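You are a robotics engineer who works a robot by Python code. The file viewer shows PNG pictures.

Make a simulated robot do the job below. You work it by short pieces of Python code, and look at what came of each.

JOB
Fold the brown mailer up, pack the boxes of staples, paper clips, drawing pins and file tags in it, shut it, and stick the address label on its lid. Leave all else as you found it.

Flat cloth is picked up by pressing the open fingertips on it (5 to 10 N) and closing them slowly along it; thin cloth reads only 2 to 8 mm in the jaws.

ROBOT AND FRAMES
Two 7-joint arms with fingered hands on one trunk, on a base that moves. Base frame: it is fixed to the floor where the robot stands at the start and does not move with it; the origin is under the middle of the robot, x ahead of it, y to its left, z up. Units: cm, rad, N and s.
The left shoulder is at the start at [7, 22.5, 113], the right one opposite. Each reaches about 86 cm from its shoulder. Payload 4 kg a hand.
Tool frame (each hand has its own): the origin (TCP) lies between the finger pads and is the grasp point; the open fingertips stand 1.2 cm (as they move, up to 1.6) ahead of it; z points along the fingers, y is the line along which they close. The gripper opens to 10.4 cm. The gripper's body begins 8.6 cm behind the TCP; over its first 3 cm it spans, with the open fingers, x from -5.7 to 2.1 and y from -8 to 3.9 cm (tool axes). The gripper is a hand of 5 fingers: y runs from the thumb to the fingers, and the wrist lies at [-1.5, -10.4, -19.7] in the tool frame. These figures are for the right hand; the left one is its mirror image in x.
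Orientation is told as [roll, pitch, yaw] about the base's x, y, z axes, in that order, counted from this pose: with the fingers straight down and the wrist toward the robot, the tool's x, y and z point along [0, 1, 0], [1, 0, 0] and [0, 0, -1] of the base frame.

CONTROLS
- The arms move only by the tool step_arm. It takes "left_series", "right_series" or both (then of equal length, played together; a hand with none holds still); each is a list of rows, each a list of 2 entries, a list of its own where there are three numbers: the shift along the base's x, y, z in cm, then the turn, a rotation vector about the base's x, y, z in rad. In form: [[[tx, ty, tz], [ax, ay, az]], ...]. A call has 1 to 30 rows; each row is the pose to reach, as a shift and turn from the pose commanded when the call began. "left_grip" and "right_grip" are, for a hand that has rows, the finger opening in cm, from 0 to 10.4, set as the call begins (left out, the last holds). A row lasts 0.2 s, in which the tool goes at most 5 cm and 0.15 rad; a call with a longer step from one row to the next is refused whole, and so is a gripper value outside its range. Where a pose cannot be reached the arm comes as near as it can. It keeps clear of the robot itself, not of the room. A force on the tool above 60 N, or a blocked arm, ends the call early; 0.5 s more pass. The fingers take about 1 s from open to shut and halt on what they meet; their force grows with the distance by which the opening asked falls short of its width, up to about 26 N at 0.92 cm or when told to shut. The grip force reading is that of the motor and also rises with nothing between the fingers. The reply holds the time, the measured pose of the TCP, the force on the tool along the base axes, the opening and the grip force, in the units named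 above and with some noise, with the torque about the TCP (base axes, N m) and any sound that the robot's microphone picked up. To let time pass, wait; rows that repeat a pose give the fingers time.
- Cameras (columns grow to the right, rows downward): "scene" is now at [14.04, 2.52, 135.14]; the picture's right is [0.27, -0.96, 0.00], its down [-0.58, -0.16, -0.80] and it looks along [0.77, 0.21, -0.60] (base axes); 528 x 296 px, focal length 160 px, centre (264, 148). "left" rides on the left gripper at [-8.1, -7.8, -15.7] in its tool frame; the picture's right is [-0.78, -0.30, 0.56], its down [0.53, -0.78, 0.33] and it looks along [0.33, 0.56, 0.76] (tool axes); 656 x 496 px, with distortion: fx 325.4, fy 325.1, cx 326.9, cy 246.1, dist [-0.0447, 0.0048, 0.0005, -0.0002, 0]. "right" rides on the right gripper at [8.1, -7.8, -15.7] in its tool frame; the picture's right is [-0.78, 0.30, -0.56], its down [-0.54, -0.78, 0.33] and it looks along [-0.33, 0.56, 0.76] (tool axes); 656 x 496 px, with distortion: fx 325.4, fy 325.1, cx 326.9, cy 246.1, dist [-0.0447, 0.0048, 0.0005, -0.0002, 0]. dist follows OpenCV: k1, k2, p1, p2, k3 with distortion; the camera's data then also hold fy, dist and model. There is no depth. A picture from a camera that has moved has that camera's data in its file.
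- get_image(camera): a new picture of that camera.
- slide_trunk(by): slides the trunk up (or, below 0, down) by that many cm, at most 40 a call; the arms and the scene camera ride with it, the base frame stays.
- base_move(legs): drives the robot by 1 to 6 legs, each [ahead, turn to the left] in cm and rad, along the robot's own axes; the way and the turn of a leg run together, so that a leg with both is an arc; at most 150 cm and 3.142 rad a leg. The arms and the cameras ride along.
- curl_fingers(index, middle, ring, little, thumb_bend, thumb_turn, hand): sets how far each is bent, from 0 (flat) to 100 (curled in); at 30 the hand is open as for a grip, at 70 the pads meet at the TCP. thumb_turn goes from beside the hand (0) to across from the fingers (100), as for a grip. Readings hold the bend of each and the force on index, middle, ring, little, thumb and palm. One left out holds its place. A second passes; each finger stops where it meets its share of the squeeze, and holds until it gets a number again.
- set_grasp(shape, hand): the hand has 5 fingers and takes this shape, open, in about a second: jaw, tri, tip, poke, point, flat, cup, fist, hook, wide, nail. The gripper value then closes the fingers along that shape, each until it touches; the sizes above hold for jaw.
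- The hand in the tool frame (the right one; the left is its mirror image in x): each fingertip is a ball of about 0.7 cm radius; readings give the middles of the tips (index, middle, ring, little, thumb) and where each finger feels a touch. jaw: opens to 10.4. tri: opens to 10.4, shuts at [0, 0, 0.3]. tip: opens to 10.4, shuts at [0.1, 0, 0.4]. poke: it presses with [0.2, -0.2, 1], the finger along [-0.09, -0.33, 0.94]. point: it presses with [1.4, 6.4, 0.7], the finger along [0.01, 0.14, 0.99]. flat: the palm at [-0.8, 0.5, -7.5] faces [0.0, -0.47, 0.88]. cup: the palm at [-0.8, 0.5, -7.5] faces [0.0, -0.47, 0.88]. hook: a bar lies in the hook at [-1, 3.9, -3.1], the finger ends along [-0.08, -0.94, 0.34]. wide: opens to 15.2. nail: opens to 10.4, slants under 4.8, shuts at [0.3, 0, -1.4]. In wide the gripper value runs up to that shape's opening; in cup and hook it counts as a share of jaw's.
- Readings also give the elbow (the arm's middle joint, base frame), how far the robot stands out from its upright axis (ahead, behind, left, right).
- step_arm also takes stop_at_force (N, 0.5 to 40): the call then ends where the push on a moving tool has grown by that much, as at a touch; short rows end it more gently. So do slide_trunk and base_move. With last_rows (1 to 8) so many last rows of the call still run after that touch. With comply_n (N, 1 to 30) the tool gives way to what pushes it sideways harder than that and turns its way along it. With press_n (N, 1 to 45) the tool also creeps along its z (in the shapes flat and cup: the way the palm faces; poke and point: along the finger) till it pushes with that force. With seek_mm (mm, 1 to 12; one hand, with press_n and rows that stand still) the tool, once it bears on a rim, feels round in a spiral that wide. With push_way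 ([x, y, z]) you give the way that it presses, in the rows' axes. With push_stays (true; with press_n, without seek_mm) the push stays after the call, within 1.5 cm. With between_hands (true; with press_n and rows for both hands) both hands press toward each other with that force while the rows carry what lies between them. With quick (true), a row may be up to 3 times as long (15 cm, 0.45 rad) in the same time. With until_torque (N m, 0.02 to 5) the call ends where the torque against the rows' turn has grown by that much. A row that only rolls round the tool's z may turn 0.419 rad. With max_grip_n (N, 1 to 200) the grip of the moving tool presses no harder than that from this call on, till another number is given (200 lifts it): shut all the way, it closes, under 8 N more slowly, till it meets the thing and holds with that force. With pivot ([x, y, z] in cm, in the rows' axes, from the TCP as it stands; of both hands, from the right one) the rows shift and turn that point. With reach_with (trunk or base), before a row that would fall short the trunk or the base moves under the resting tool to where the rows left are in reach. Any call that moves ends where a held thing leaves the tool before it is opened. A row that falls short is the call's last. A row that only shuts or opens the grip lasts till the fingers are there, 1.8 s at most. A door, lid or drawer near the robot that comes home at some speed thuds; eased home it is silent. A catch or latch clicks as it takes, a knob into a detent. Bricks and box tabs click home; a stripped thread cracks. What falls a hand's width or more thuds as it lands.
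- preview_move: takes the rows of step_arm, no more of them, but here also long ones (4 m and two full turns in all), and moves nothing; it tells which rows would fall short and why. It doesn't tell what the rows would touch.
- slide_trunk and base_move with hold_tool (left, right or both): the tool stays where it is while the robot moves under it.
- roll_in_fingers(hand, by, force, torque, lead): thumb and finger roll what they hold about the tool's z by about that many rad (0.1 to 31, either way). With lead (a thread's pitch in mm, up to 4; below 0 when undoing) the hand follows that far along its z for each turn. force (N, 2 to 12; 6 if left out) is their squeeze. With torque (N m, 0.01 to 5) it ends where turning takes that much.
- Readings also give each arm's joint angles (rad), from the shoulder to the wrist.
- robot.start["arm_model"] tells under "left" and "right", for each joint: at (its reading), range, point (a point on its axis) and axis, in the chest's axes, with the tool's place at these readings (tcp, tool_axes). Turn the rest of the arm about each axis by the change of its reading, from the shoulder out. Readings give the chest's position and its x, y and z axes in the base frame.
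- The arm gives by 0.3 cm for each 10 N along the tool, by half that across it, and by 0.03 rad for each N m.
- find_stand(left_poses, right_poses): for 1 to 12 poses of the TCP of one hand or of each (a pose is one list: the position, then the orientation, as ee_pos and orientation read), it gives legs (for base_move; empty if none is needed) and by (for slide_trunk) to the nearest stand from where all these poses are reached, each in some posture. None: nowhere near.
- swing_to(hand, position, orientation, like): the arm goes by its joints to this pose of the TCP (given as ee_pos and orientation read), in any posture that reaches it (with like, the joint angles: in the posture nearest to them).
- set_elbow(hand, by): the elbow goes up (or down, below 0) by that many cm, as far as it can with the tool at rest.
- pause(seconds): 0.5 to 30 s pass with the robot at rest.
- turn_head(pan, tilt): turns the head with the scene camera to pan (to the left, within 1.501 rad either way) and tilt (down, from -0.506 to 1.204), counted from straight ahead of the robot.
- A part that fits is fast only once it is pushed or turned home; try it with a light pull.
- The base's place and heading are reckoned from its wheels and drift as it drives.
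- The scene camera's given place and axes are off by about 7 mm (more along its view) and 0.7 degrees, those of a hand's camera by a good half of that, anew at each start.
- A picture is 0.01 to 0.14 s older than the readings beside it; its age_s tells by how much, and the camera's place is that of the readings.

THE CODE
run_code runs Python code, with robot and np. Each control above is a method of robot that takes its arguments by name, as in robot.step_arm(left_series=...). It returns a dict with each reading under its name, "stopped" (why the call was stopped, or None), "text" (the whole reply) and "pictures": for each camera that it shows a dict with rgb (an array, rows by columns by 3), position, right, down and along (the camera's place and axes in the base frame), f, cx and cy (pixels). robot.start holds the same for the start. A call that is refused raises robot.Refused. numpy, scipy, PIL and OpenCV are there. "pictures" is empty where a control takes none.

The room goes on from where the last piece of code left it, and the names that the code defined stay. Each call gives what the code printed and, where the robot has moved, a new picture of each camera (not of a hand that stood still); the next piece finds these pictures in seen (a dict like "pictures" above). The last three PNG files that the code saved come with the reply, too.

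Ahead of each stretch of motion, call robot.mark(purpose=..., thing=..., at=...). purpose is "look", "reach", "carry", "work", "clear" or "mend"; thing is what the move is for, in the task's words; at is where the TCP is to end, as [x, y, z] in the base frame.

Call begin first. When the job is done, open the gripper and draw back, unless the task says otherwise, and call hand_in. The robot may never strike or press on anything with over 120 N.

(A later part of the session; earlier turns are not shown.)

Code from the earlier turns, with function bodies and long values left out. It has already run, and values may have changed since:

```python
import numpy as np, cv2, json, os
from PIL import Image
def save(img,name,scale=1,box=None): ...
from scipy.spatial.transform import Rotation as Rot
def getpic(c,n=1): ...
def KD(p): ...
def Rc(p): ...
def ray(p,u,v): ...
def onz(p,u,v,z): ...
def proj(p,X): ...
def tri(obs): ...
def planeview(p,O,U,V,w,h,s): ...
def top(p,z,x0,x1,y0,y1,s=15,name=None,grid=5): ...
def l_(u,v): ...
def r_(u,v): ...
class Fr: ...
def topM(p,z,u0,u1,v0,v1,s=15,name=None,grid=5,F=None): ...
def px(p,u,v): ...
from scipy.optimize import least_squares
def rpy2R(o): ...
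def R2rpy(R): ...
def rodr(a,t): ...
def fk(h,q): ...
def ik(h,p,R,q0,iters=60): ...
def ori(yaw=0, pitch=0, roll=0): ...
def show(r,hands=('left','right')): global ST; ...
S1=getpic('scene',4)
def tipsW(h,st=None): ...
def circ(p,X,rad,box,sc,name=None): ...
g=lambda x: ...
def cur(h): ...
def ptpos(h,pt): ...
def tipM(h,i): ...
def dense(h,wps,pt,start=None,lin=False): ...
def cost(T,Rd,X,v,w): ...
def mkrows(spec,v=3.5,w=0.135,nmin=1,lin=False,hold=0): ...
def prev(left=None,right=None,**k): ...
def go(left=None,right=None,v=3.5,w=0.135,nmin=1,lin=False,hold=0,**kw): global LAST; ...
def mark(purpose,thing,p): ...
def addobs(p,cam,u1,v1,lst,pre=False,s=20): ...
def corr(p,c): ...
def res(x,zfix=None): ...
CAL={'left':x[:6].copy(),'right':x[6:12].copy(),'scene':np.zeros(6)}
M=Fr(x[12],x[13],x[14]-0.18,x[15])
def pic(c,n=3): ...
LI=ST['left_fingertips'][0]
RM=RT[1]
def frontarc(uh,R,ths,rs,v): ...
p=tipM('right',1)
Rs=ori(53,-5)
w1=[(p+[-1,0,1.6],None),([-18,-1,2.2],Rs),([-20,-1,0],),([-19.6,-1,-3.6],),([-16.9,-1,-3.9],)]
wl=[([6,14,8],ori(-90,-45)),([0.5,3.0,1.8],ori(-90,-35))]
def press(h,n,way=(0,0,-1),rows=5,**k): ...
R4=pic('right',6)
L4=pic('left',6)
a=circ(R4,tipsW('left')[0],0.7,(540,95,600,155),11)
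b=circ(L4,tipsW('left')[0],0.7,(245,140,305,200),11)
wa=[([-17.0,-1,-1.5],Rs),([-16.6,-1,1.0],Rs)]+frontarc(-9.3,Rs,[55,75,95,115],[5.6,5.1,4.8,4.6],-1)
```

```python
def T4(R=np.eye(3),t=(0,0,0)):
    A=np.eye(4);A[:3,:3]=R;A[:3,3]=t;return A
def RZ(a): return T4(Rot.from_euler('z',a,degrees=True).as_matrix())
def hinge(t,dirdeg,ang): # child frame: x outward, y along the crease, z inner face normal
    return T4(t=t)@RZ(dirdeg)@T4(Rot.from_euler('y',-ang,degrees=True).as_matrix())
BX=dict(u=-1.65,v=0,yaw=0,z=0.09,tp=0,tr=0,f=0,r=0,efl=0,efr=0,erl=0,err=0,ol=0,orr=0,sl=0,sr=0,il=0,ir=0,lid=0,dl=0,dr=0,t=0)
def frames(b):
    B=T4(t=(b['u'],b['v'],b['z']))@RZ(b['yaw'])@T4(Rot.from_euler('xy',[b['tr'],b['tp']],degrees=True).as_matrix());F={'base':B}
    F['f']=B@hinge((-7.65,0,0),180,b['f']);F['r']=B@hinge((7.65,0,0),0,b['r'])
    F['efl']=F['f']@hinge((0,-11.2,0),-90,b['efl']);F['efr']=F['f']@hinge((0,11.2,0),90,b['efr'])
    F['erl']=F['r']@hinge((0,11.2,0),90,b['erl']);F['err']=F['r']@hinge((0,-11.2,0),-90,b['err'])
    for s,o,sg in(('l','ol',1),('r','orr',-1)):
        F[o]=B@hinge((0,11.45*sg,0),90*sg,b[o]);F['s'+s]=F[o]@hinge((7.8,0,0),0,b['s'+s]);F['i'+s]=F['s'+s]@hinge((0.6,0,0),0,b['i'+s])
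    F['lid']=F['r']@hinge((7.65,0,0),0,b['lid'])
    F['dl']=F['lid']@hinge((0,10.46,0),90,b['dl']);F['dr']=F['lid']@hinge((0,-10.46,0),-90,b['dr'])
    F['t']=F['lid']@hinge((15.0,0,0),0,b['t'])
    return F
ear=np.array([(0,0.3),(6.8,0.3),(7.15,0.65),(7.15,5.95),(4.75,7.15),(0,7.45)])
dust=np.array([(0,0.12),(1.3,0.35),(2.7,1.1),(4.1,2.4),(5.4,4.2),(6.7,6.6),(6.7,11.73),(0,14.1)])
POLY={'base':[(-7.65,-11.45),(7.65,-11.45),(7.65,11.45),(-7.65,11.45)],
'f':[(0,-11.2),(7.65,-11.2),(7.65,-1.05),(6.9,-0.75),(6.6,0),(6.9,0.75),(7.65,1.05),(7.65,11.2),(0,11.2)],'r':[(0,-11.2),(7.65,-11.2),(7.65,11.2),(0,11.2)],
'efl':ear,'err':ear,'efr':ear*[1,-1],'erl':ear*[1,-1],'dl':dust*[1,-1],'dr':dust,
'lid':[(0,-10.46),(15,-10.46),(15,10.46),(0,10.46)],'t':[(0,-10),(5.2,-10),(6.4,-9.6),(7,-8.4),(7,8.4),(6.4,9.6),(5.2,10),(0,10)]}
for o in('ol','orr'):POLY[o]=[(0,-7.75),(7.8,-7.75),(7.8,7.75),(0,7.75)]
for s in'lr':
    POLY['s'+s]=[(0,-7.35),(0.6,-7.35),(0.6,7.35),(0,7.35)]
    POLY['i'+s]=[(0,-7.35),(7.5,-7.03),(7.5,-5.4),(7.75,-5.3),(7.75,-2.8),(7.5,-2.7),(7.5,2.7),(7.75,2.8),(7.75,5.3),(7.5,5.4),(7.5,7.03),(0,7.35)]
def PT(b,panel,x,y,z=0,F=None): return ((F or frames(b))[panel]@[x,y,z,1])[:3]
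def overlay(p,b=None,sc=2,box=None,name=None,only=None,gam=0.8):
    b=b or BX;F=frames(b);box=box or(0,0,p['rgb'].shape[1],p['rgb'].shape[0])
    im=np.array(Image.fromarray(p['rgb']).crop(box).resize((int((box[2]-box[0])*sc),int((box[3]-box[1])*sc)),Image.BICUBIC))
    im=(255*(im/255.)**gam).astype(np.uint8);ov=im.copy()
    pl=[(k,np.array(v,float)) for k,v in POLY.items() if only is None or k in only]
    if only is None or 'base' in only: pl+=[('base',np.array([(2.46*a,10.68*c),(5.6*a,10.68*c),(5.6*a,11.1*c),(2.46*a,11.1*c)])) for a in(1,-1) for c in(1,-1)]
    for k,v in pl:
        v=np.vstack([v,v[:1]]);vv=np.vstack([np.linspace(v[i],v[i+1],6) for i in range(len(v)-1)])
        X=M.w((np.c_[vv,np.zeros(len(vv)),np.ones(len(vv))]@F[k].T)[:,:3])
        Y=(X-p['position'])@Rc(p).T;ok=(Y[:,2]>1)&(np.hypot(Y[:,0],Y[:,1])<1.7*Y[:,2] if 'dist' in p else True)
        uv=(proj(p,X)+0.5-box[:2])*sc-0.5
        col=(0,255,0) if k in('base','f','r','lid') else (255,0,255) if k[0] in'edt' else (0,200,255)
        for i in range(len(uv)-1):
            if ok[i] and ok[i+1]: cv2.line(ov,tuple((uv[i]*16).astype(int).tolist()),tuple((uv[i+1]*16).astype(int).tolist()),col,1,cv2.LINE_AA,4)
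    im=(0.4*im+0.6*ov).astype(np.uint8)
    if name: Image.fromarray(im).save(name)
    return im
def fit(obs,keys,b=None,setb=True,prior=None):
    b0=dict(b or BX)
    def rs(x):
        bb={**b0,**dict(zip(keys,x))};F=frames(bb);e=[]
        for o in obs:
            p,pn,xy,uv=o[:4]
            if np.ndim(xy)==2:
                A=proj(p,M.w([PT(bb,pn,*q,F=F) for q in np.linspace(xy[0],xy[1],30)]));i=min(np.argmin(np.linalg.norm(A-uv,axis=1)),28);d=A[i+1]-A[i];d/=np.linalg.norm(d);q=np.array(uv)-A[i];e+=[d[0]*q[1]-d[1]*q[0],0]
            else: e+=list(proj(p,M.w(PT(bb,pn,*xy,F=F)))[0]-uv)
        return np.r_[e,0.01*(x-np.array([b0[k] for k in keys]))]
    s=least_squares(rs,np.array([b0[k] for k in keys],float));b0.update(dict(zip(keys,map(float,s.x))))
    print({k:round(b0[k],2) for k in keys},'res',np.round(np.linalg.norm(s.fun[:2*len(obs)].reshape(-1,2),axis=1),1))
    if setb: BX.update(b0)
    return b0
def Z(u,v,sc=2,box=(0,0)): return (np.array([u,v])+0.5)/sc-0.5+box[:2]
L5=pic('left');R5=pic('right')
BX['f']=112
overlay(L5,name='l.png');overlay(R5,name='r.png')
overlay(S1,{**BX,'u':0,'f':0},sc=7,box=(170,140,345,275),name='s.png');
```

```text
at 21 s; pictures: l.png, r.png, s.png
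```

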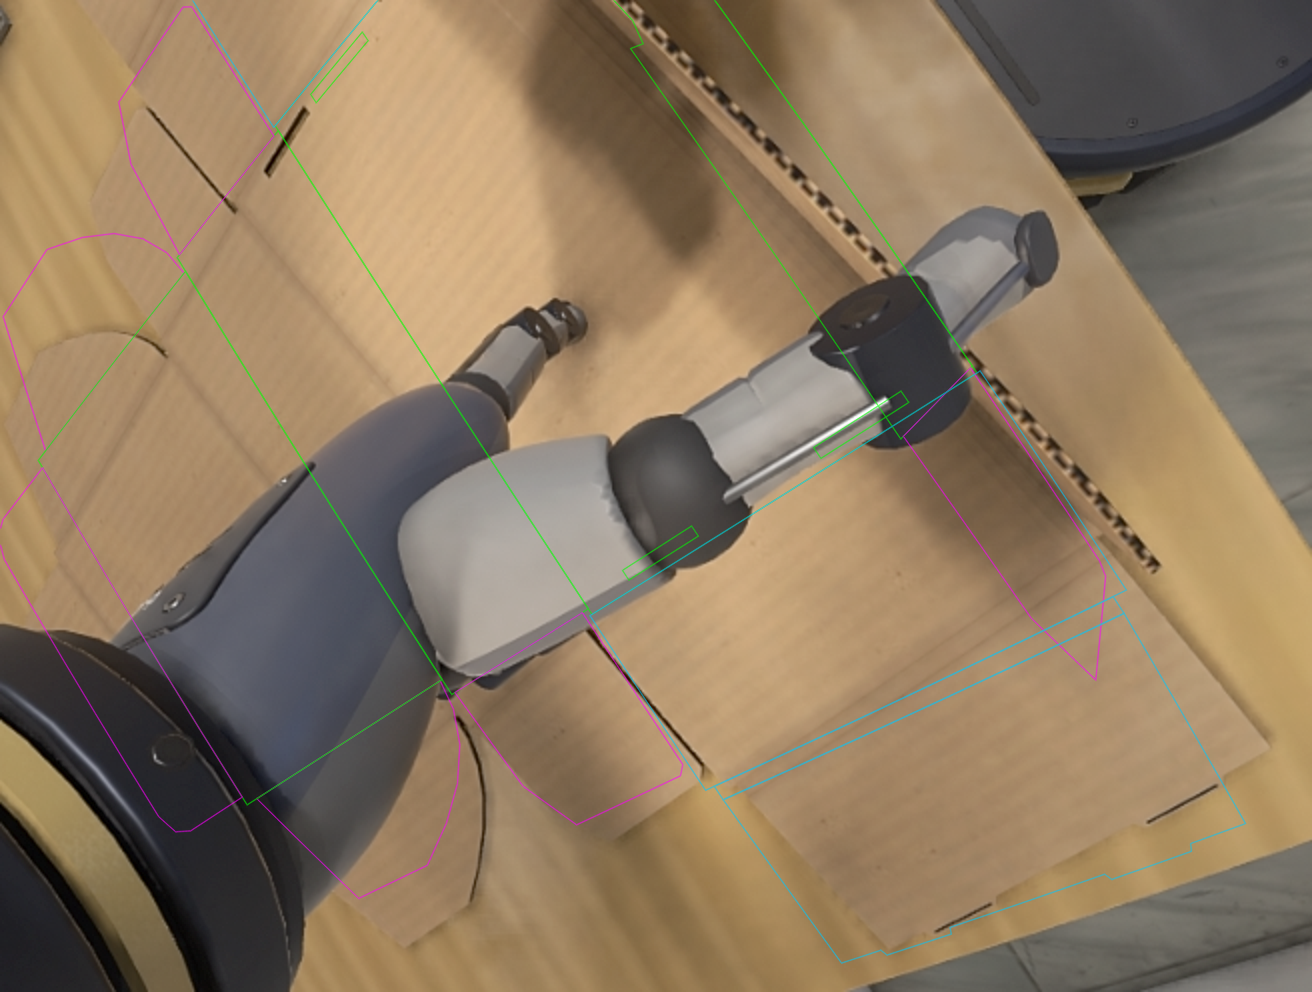

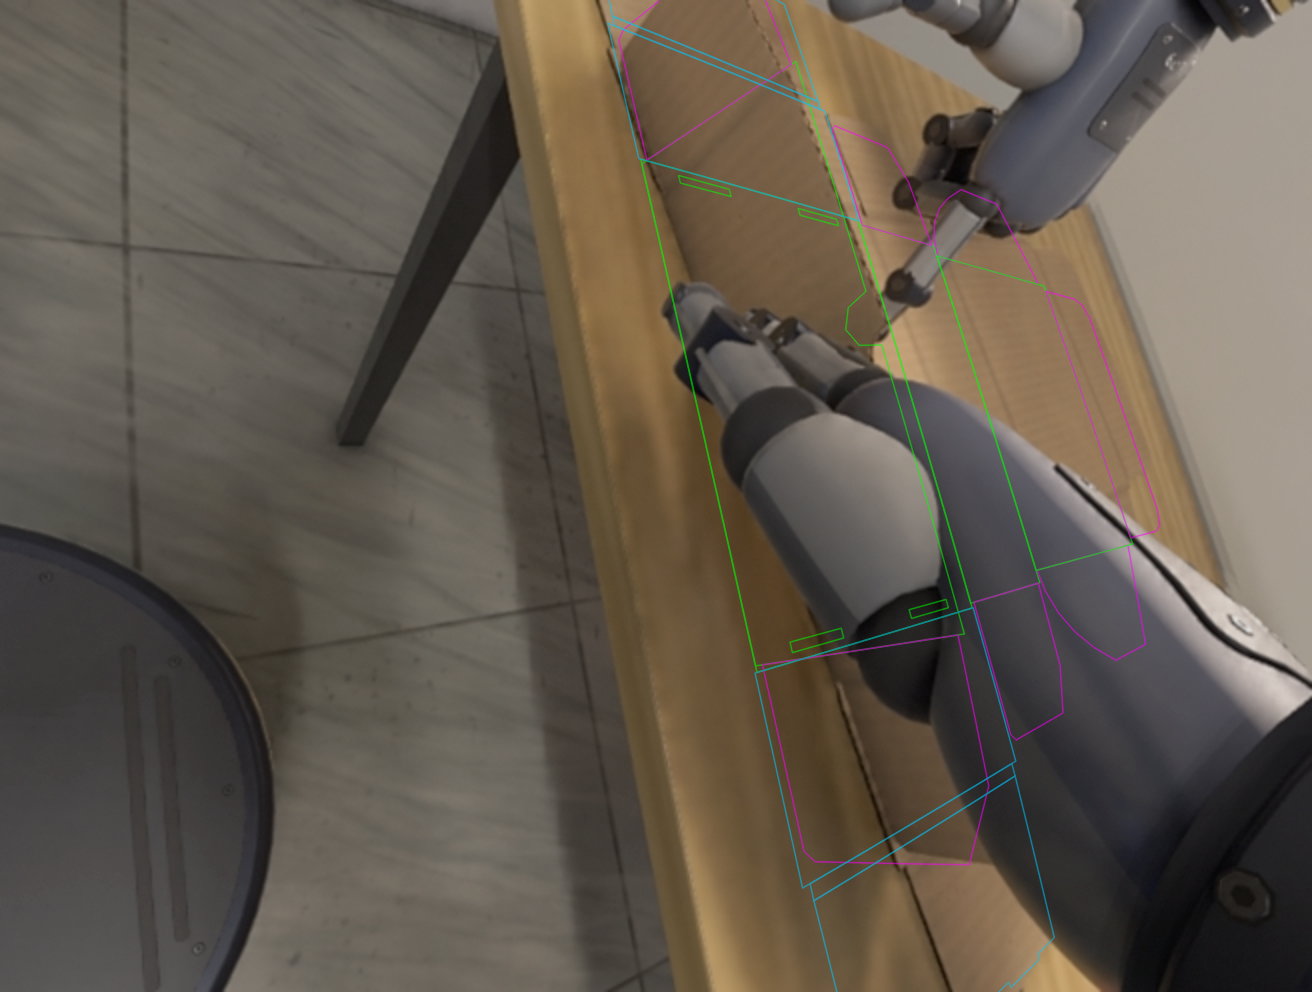

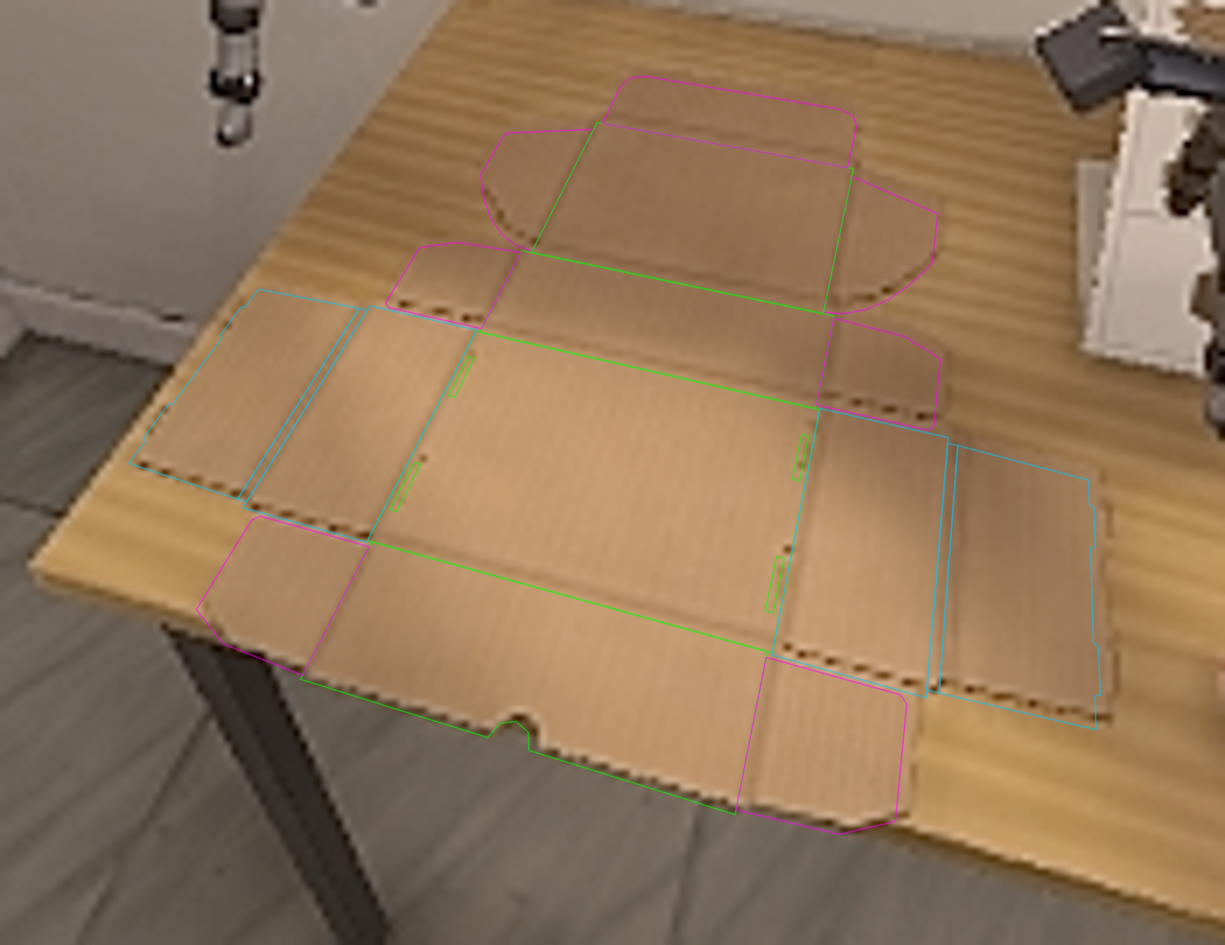

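```python
b0={**BX,'u':0,'f':0}
so=[('il',(7.5,7.03),(135,463)),('ir',(7.5,-7.03),(1112,718)),('ir',(7.5,7.03),(1100,468)),('f',(6.6,0),(518,716)),('dl',(0,-0.12),(536,245)),('dr',(0,0.12),(838,302)),('base',(-7.8,11.3),(373,537)),('base',(-7.8,-11.3),(783,647)),('base',(7.8,11.3),(482,320)),('base',(7.8,-11.3),(820,396)),('dr',(6.7,11.73),(943,204)),('efr',(7.15,-5.95),(910,812))]
def rs(c): return np.r_[np.ravel([proj(corr(S1,c),M.w(PT(b0,pn,*xy,0.09)))[0]-Z(*uv,7,(170,140)) for pn,xy,uv in so])/0.4,c[:3]/0.5,c[3:]/0.01]
s=least_squares(rs,np.zeros(6));print(s.x,np.round(s.fun*0.4,1));CAL['scene']=s.x
ob=[(L5,'base',(5.6,-10.89),Z(267,176)),(L5,'base',(2.46,-10.89),Z(305,108)),(L5,'dr',(0,0.12),Z(165,354)),(L5,'base',(7.8,-11.3),Z(235,211)),(L5,'il',(7.5,-7.03),Z(889,947)),(L5,'il',(7.5,7.03),Z(1268,744)),(L5,'dl',(6.7,-6.6),Z(470,905)),(L5,'dl',(6.7,-11.73),Z(405,947)),(L5,'efl',(7.15,5.95),Z(1156,570)),(L5,'f',((7.65,-11),(7.65,-1)),Z(760,145)),(L5,'f',((7.65,-11),(7.65,-1)),Z(870,250))]
fit(ob,['u','v','yaw','f','efl'])
overlay(L5,name='l.png');overlay(R5,name='r.png');overlay(pic('scene'),sc=7,box=(170,130,345,275),name='s.png');
```

```text
[ 0.034  0.522  0.517 -0.001 -0.004  0.01 ] [-0.4 -0.4 -0.2  0.1  0.  -0.   0.9 -0.1  0.  -0.1 -1.1  0.   0.2  0.2 -0.6 -0.1  0.2  0.5  0.8  0.2  0.2 -0.2 -0.2  0.1  0.   0.4  0.4 -0.  -0.1  0.4]
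{'u': 0.51, 'v': -0.59, 'yaw': 8.46, 'f': 94.3, 'efl': 0.49} res [2.9 1.3 1.2 2.4 2.  3.5 2.2 1.7 0.2 1.3 1.3]
at 21 s; pictures: l.png, r.png, s.png
```

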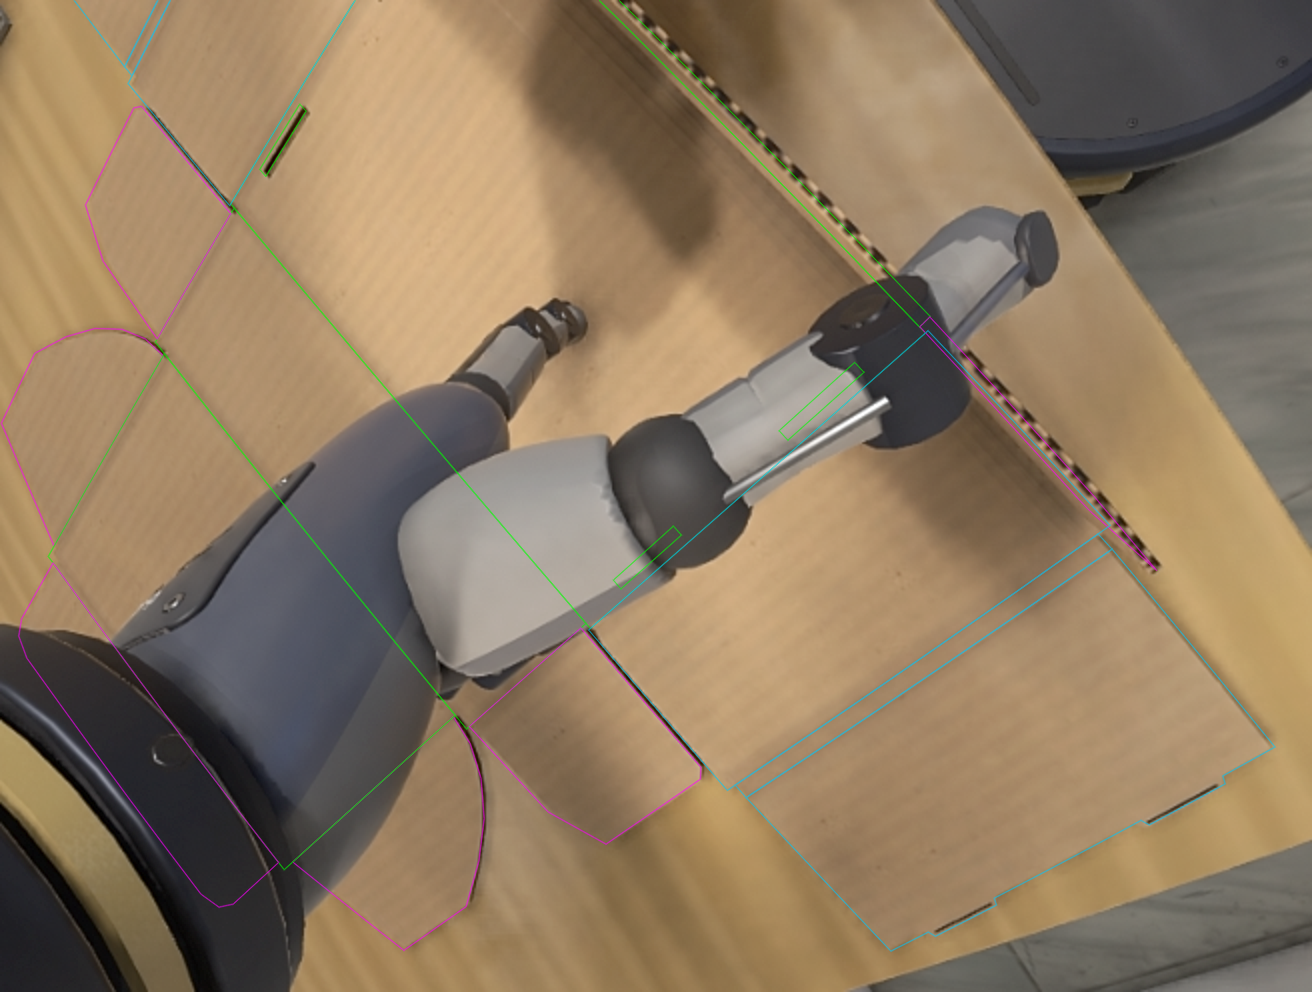

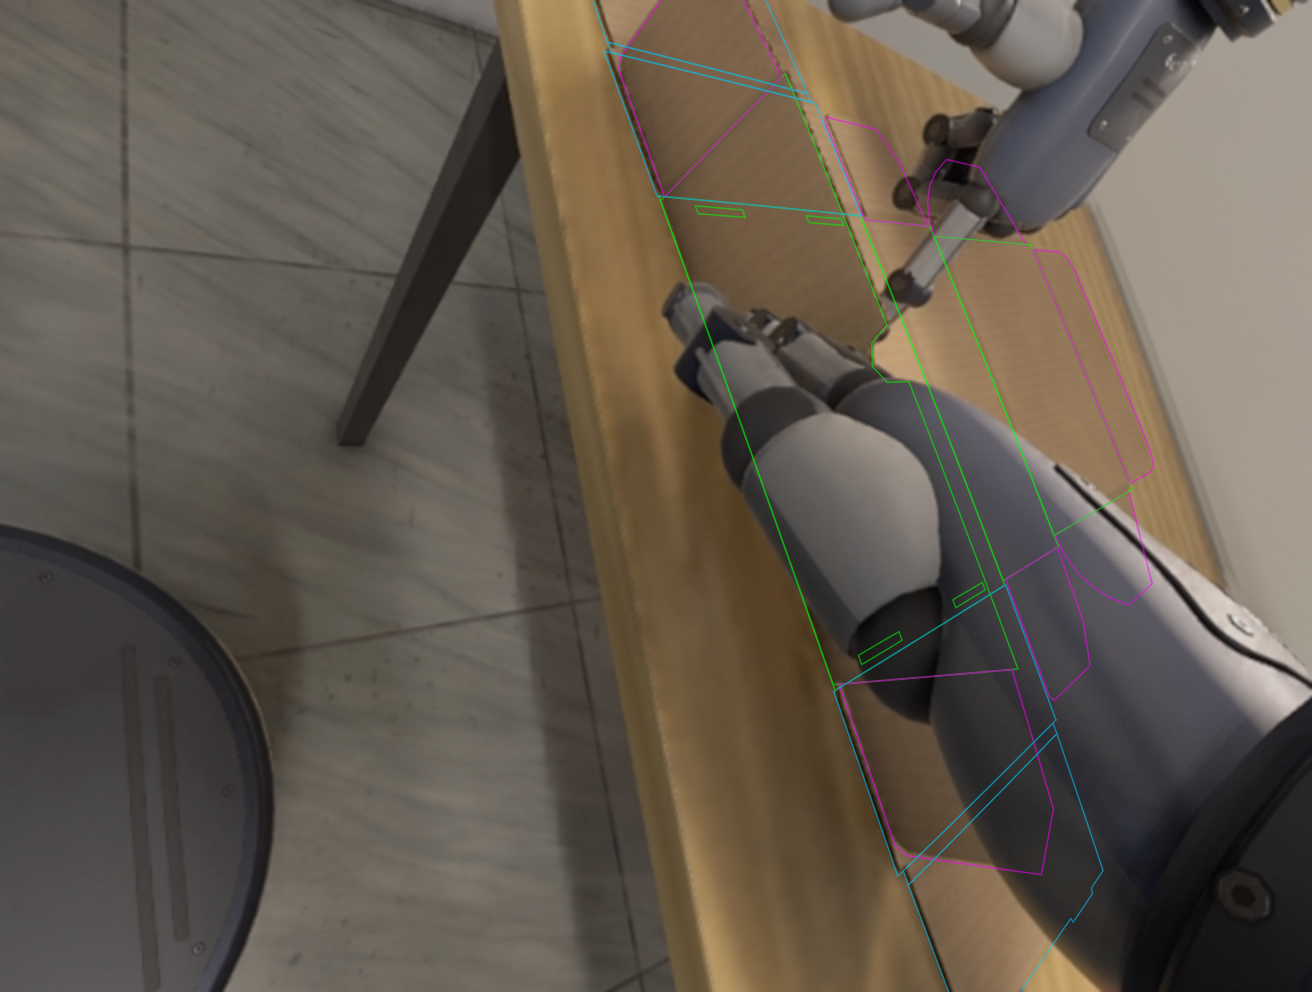

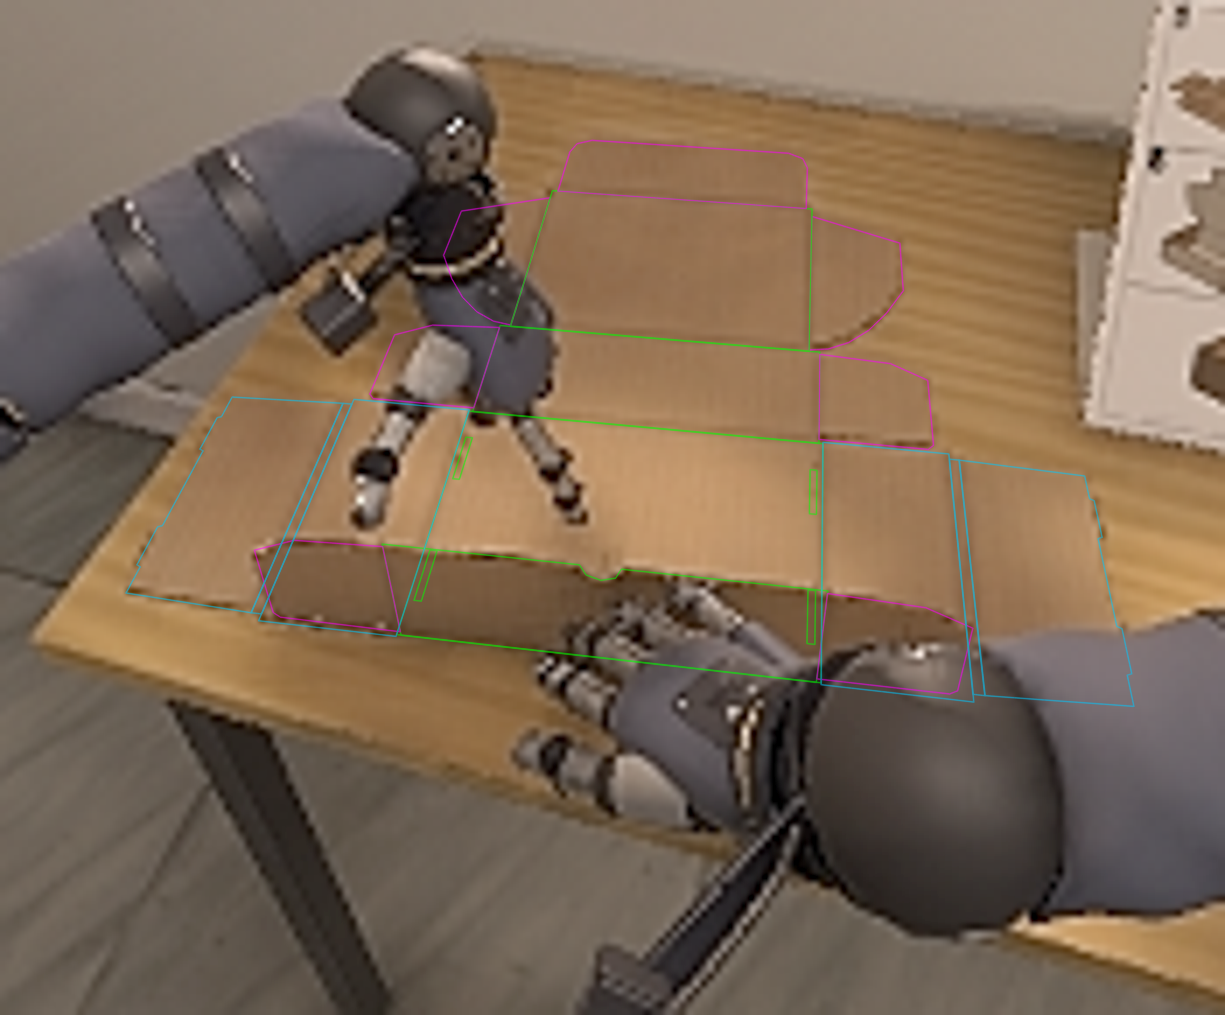

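```python
def BP(p,b=None):
    b=b or BX;return np.array([b['u'],b['v'],0])+Rot.from_euler('z',b['yaw'],degrees=True).apply(p)
def BI(p,b=None):
    b=b or BX;return Rot.from_euler('z',-b['yaw'],degrees=True).apply(np.array(p)-[b['u'],b['v'],0])
def BR(R,b=None):
    b=b or BX;return Rot.from_euler('z',b['yaw'],degrees=True).as_matrix()@R
def toB(wps): return [(BP(w[0]),BR(w[1]) if len(w)>1 and w[1] is not None else None) for w in wps]
mark('work','brown mailer front wall',[-13,-2,3.5])
press('left',22,rows=4)
wa=toB(frontarc(-7.65,ori(30,-5),[92],[5.3],2.5)+frontarc(-7.65,ori(30,-5),[105,116,127],[5.3,5.3,5.3],4.0))
print(np.round([w[0] for w in wa],1))
go(right=(wa,RM),v=1.2)
print([BI(tipM('right',i)) for i in range(4)],BI(tipM('left',0)))
L5=pic('left');R5=pic('right');BX['f']=125
overlay(L5,name='l.png');overlay(R5,name='r.png');
```

```text
t 22.0 stopped: None
  left M [ 1.88 12.05  3.45] F [ 3.6  3.  18.7] w 13.96 ff [18.6, 0.1, 0.1, 0.1, 0.0, 0.0]
  right M [-16.51  -8.85   3.95] F [-3.1 -0.2  1.2] w 0.0 ff [0.1, 0.0, 1.2, 1.3, 0.1, 0.1]
  > left joints allow a turn about the tool's z of: [2.443, -2.443]
[[-8.4  0.6  5.4]
 [-7.3  2.3  5.5]
 [-6.2  2.5  5.3]
 [-5.2  2.6  4.8]]
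t 23.9 stopped: None
  left M [ 1.72 11.91  3.4 ] F [ 0.6  2.9 21.1] w 14.08 ff [20.6, 0.0, 0.0, 0.0, 0.0, 0.0]
  right M [-14.22  -3.39   3.88] F [-4.1 -2.5  0.2] w 0.0 ff [0.0, 1.6, 2.4, 0.0, 0.0, 0.1]
  > right joints allow a turn about the tool's z of: [1.396, -2.793]
[array([-7.176,  5.302,  5.43 ]), array([-5.223,  3.87 ,  4.86 ]), array([-4.443,  1.59 ,  5.619]), array([-5.499, -1.43 ,  6.802])] [0.474 2.766 0.546]
at 24 s; pictures: scene, right, left, l.png, r.png
```

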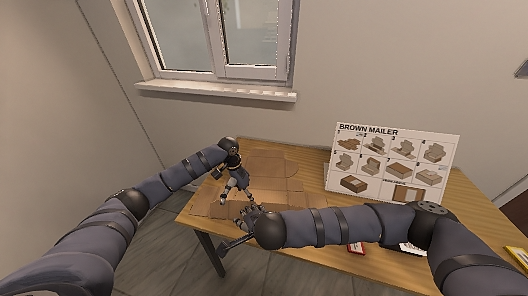

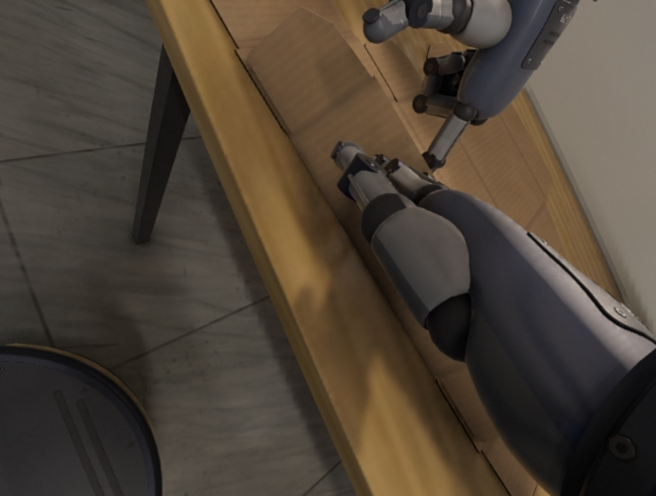

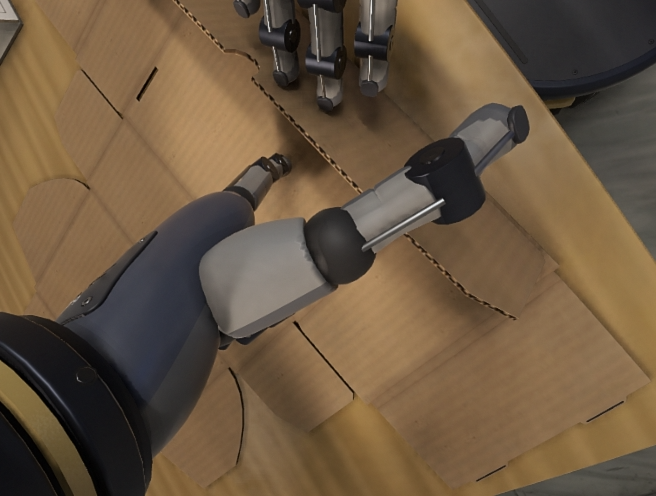

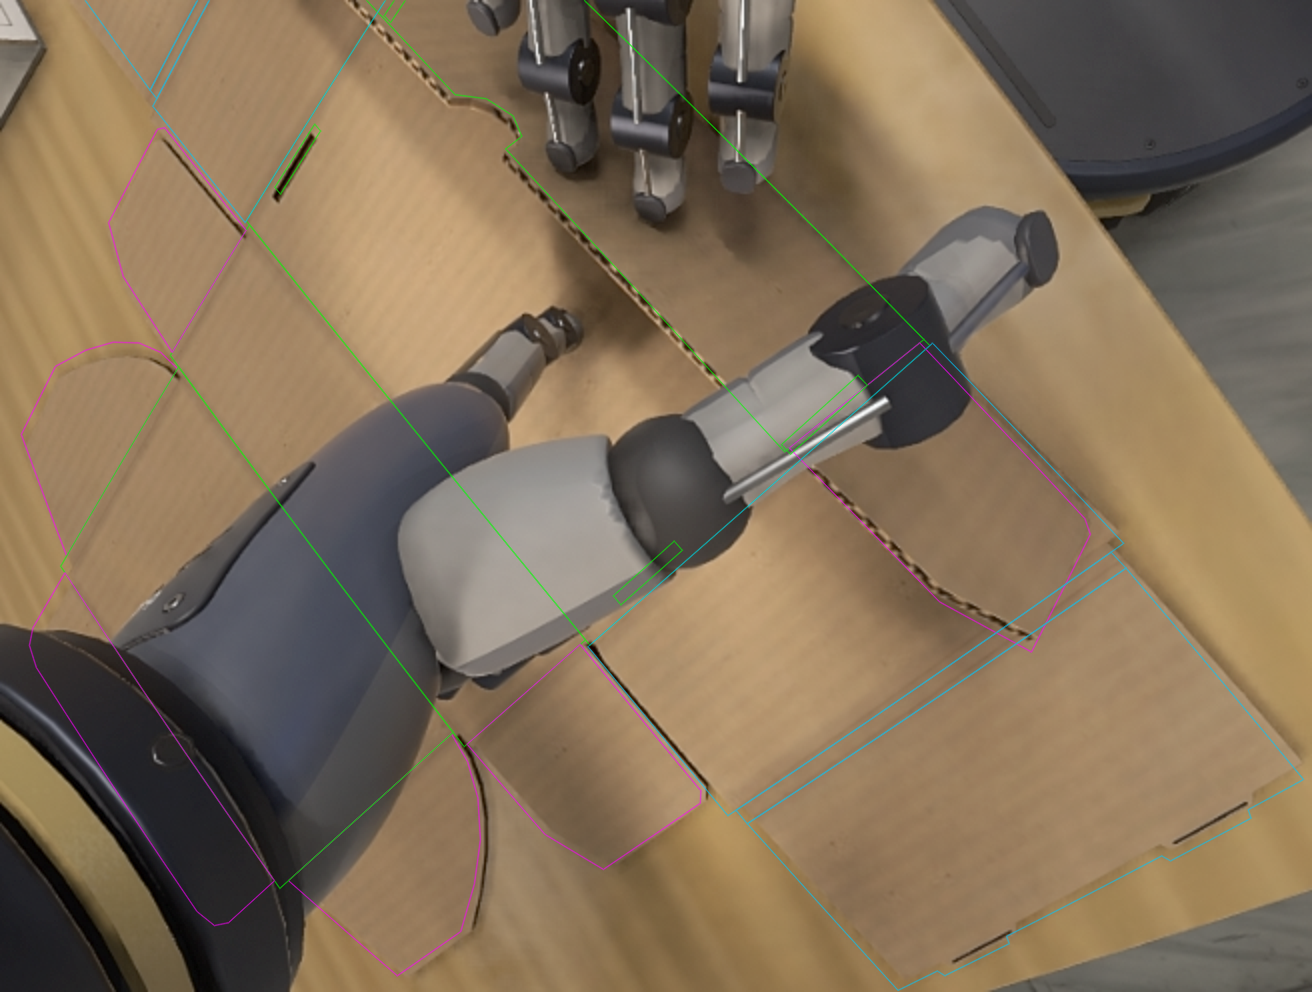

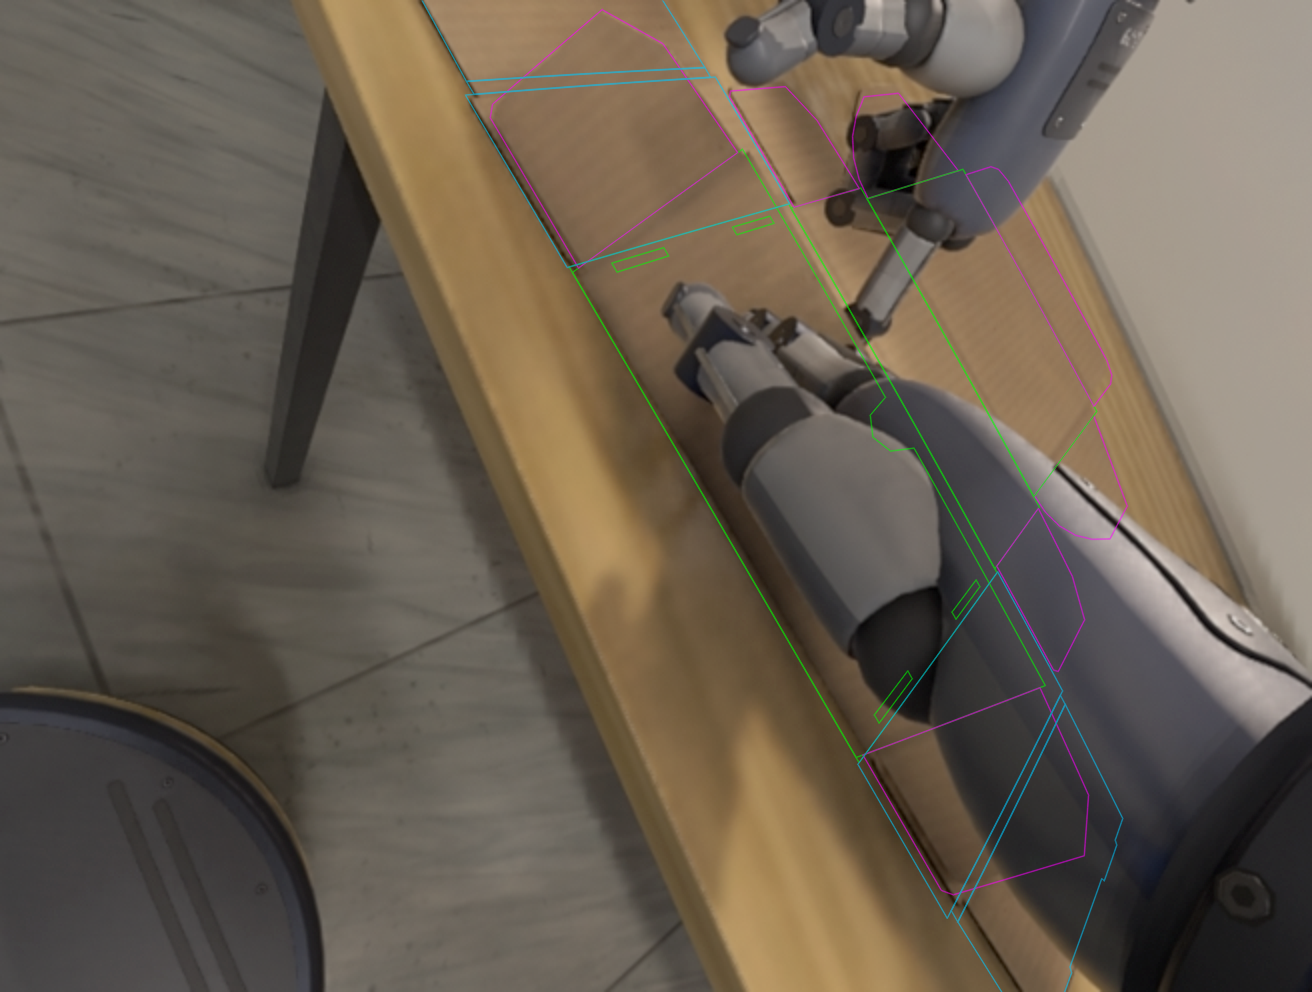

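```python
mark('clear','brown mailer front wall',[-21,-5,6])
go(right=(toB([([-8.5,3.5,6.3],),([-13,2.5,7.0],)]),RM),v=2)
L5=pic('left');R5=pic('right');BX['f']=90
overlay(L5,name='l.png');overlay(R5,name='r.png');
```

```text
t 26.4 stopped: None
  left M [ 1.85 12.06  3.31] F [ 1.1  4.7 20.9] w 14.13 ff [21.1, 0.0, 0.1, 0.1, 0.0, 0.1]
  right M [-21.56  -5.85   5.97] F [-0.1  1.1 -1. ] w 0.0 ff [0.0, 0.1, 0.0, 0.1, 0.0, 0.1]
  > right joints allow a turn about the tool's z of: [1.396, -3.491]
at 26 s; pictures: scene, right, l.png, r.png
```

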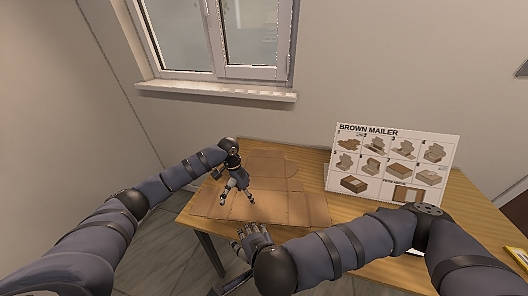

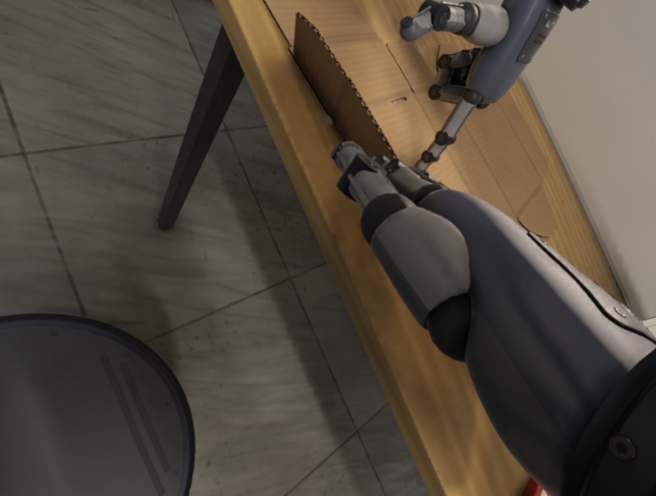

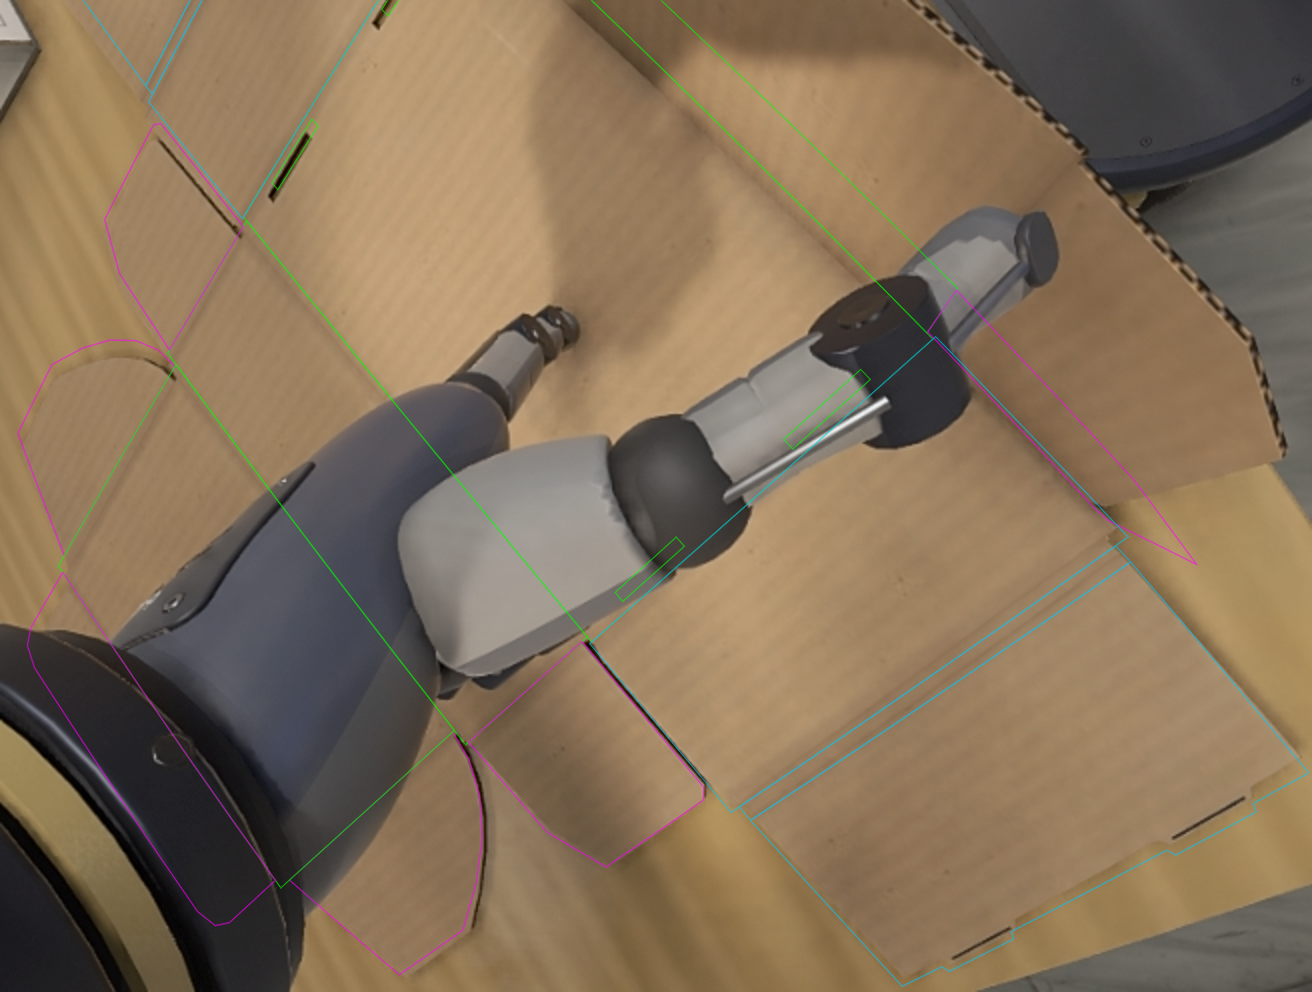

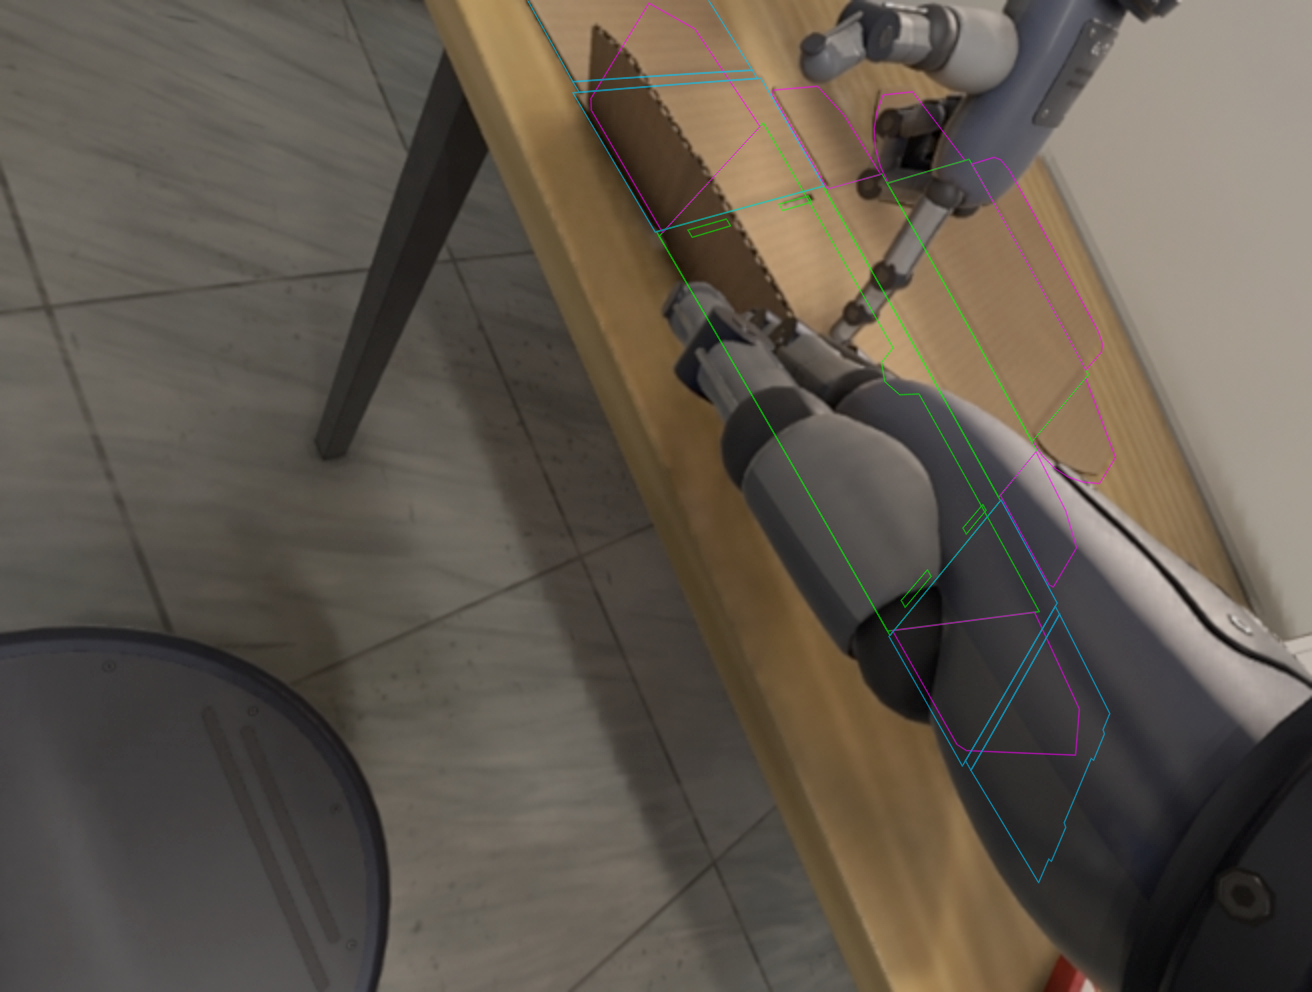

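```python
ob=[(L5,'base',(5.6,-10.89),Z(271,199)),(L5,'base',(2.46,-10.89),Z(308,133)),(L5,'dr',(0,0.12),Z(174,378)),(L5,'base',(7.8,-11.3),Z(240,235)),(L5,'il',(7.5,7.03),Z(1291,760)),(L5,'dl',(6.7,-6.6),Z(473,927)),(L5,'efl',(7.15,5.95),Z(1284,456)),(L5,'f',(7.65,-11.2),Z(1084,152)),(R5,'efl',(7.15,5.95),Z(596,27))]
fit(ob,['u','v','yaw','f','efl']);print([BI(tipM('right',i)) for i in range(4)])
overlay(pic('scene'),sc=7,box=(170,130,345,275),name='s.png');
```

```text
{'u': 1.01, 'v': -0.72, 'yaw': 9.41, 'f': 61.93, 'efl': 0.26} res [3.1 2.2 2.5 2.8 4.6 6.5 2.4 2.  1.7]
[array([-15.198,   4.412,   7.491]), array([-13.172,   2.865,   6.873]), array([-12.844,   0.573,   7.386]), array([-13.63 ,  -2.345,   8.869])]
at 26 s; pictures: s.png
```

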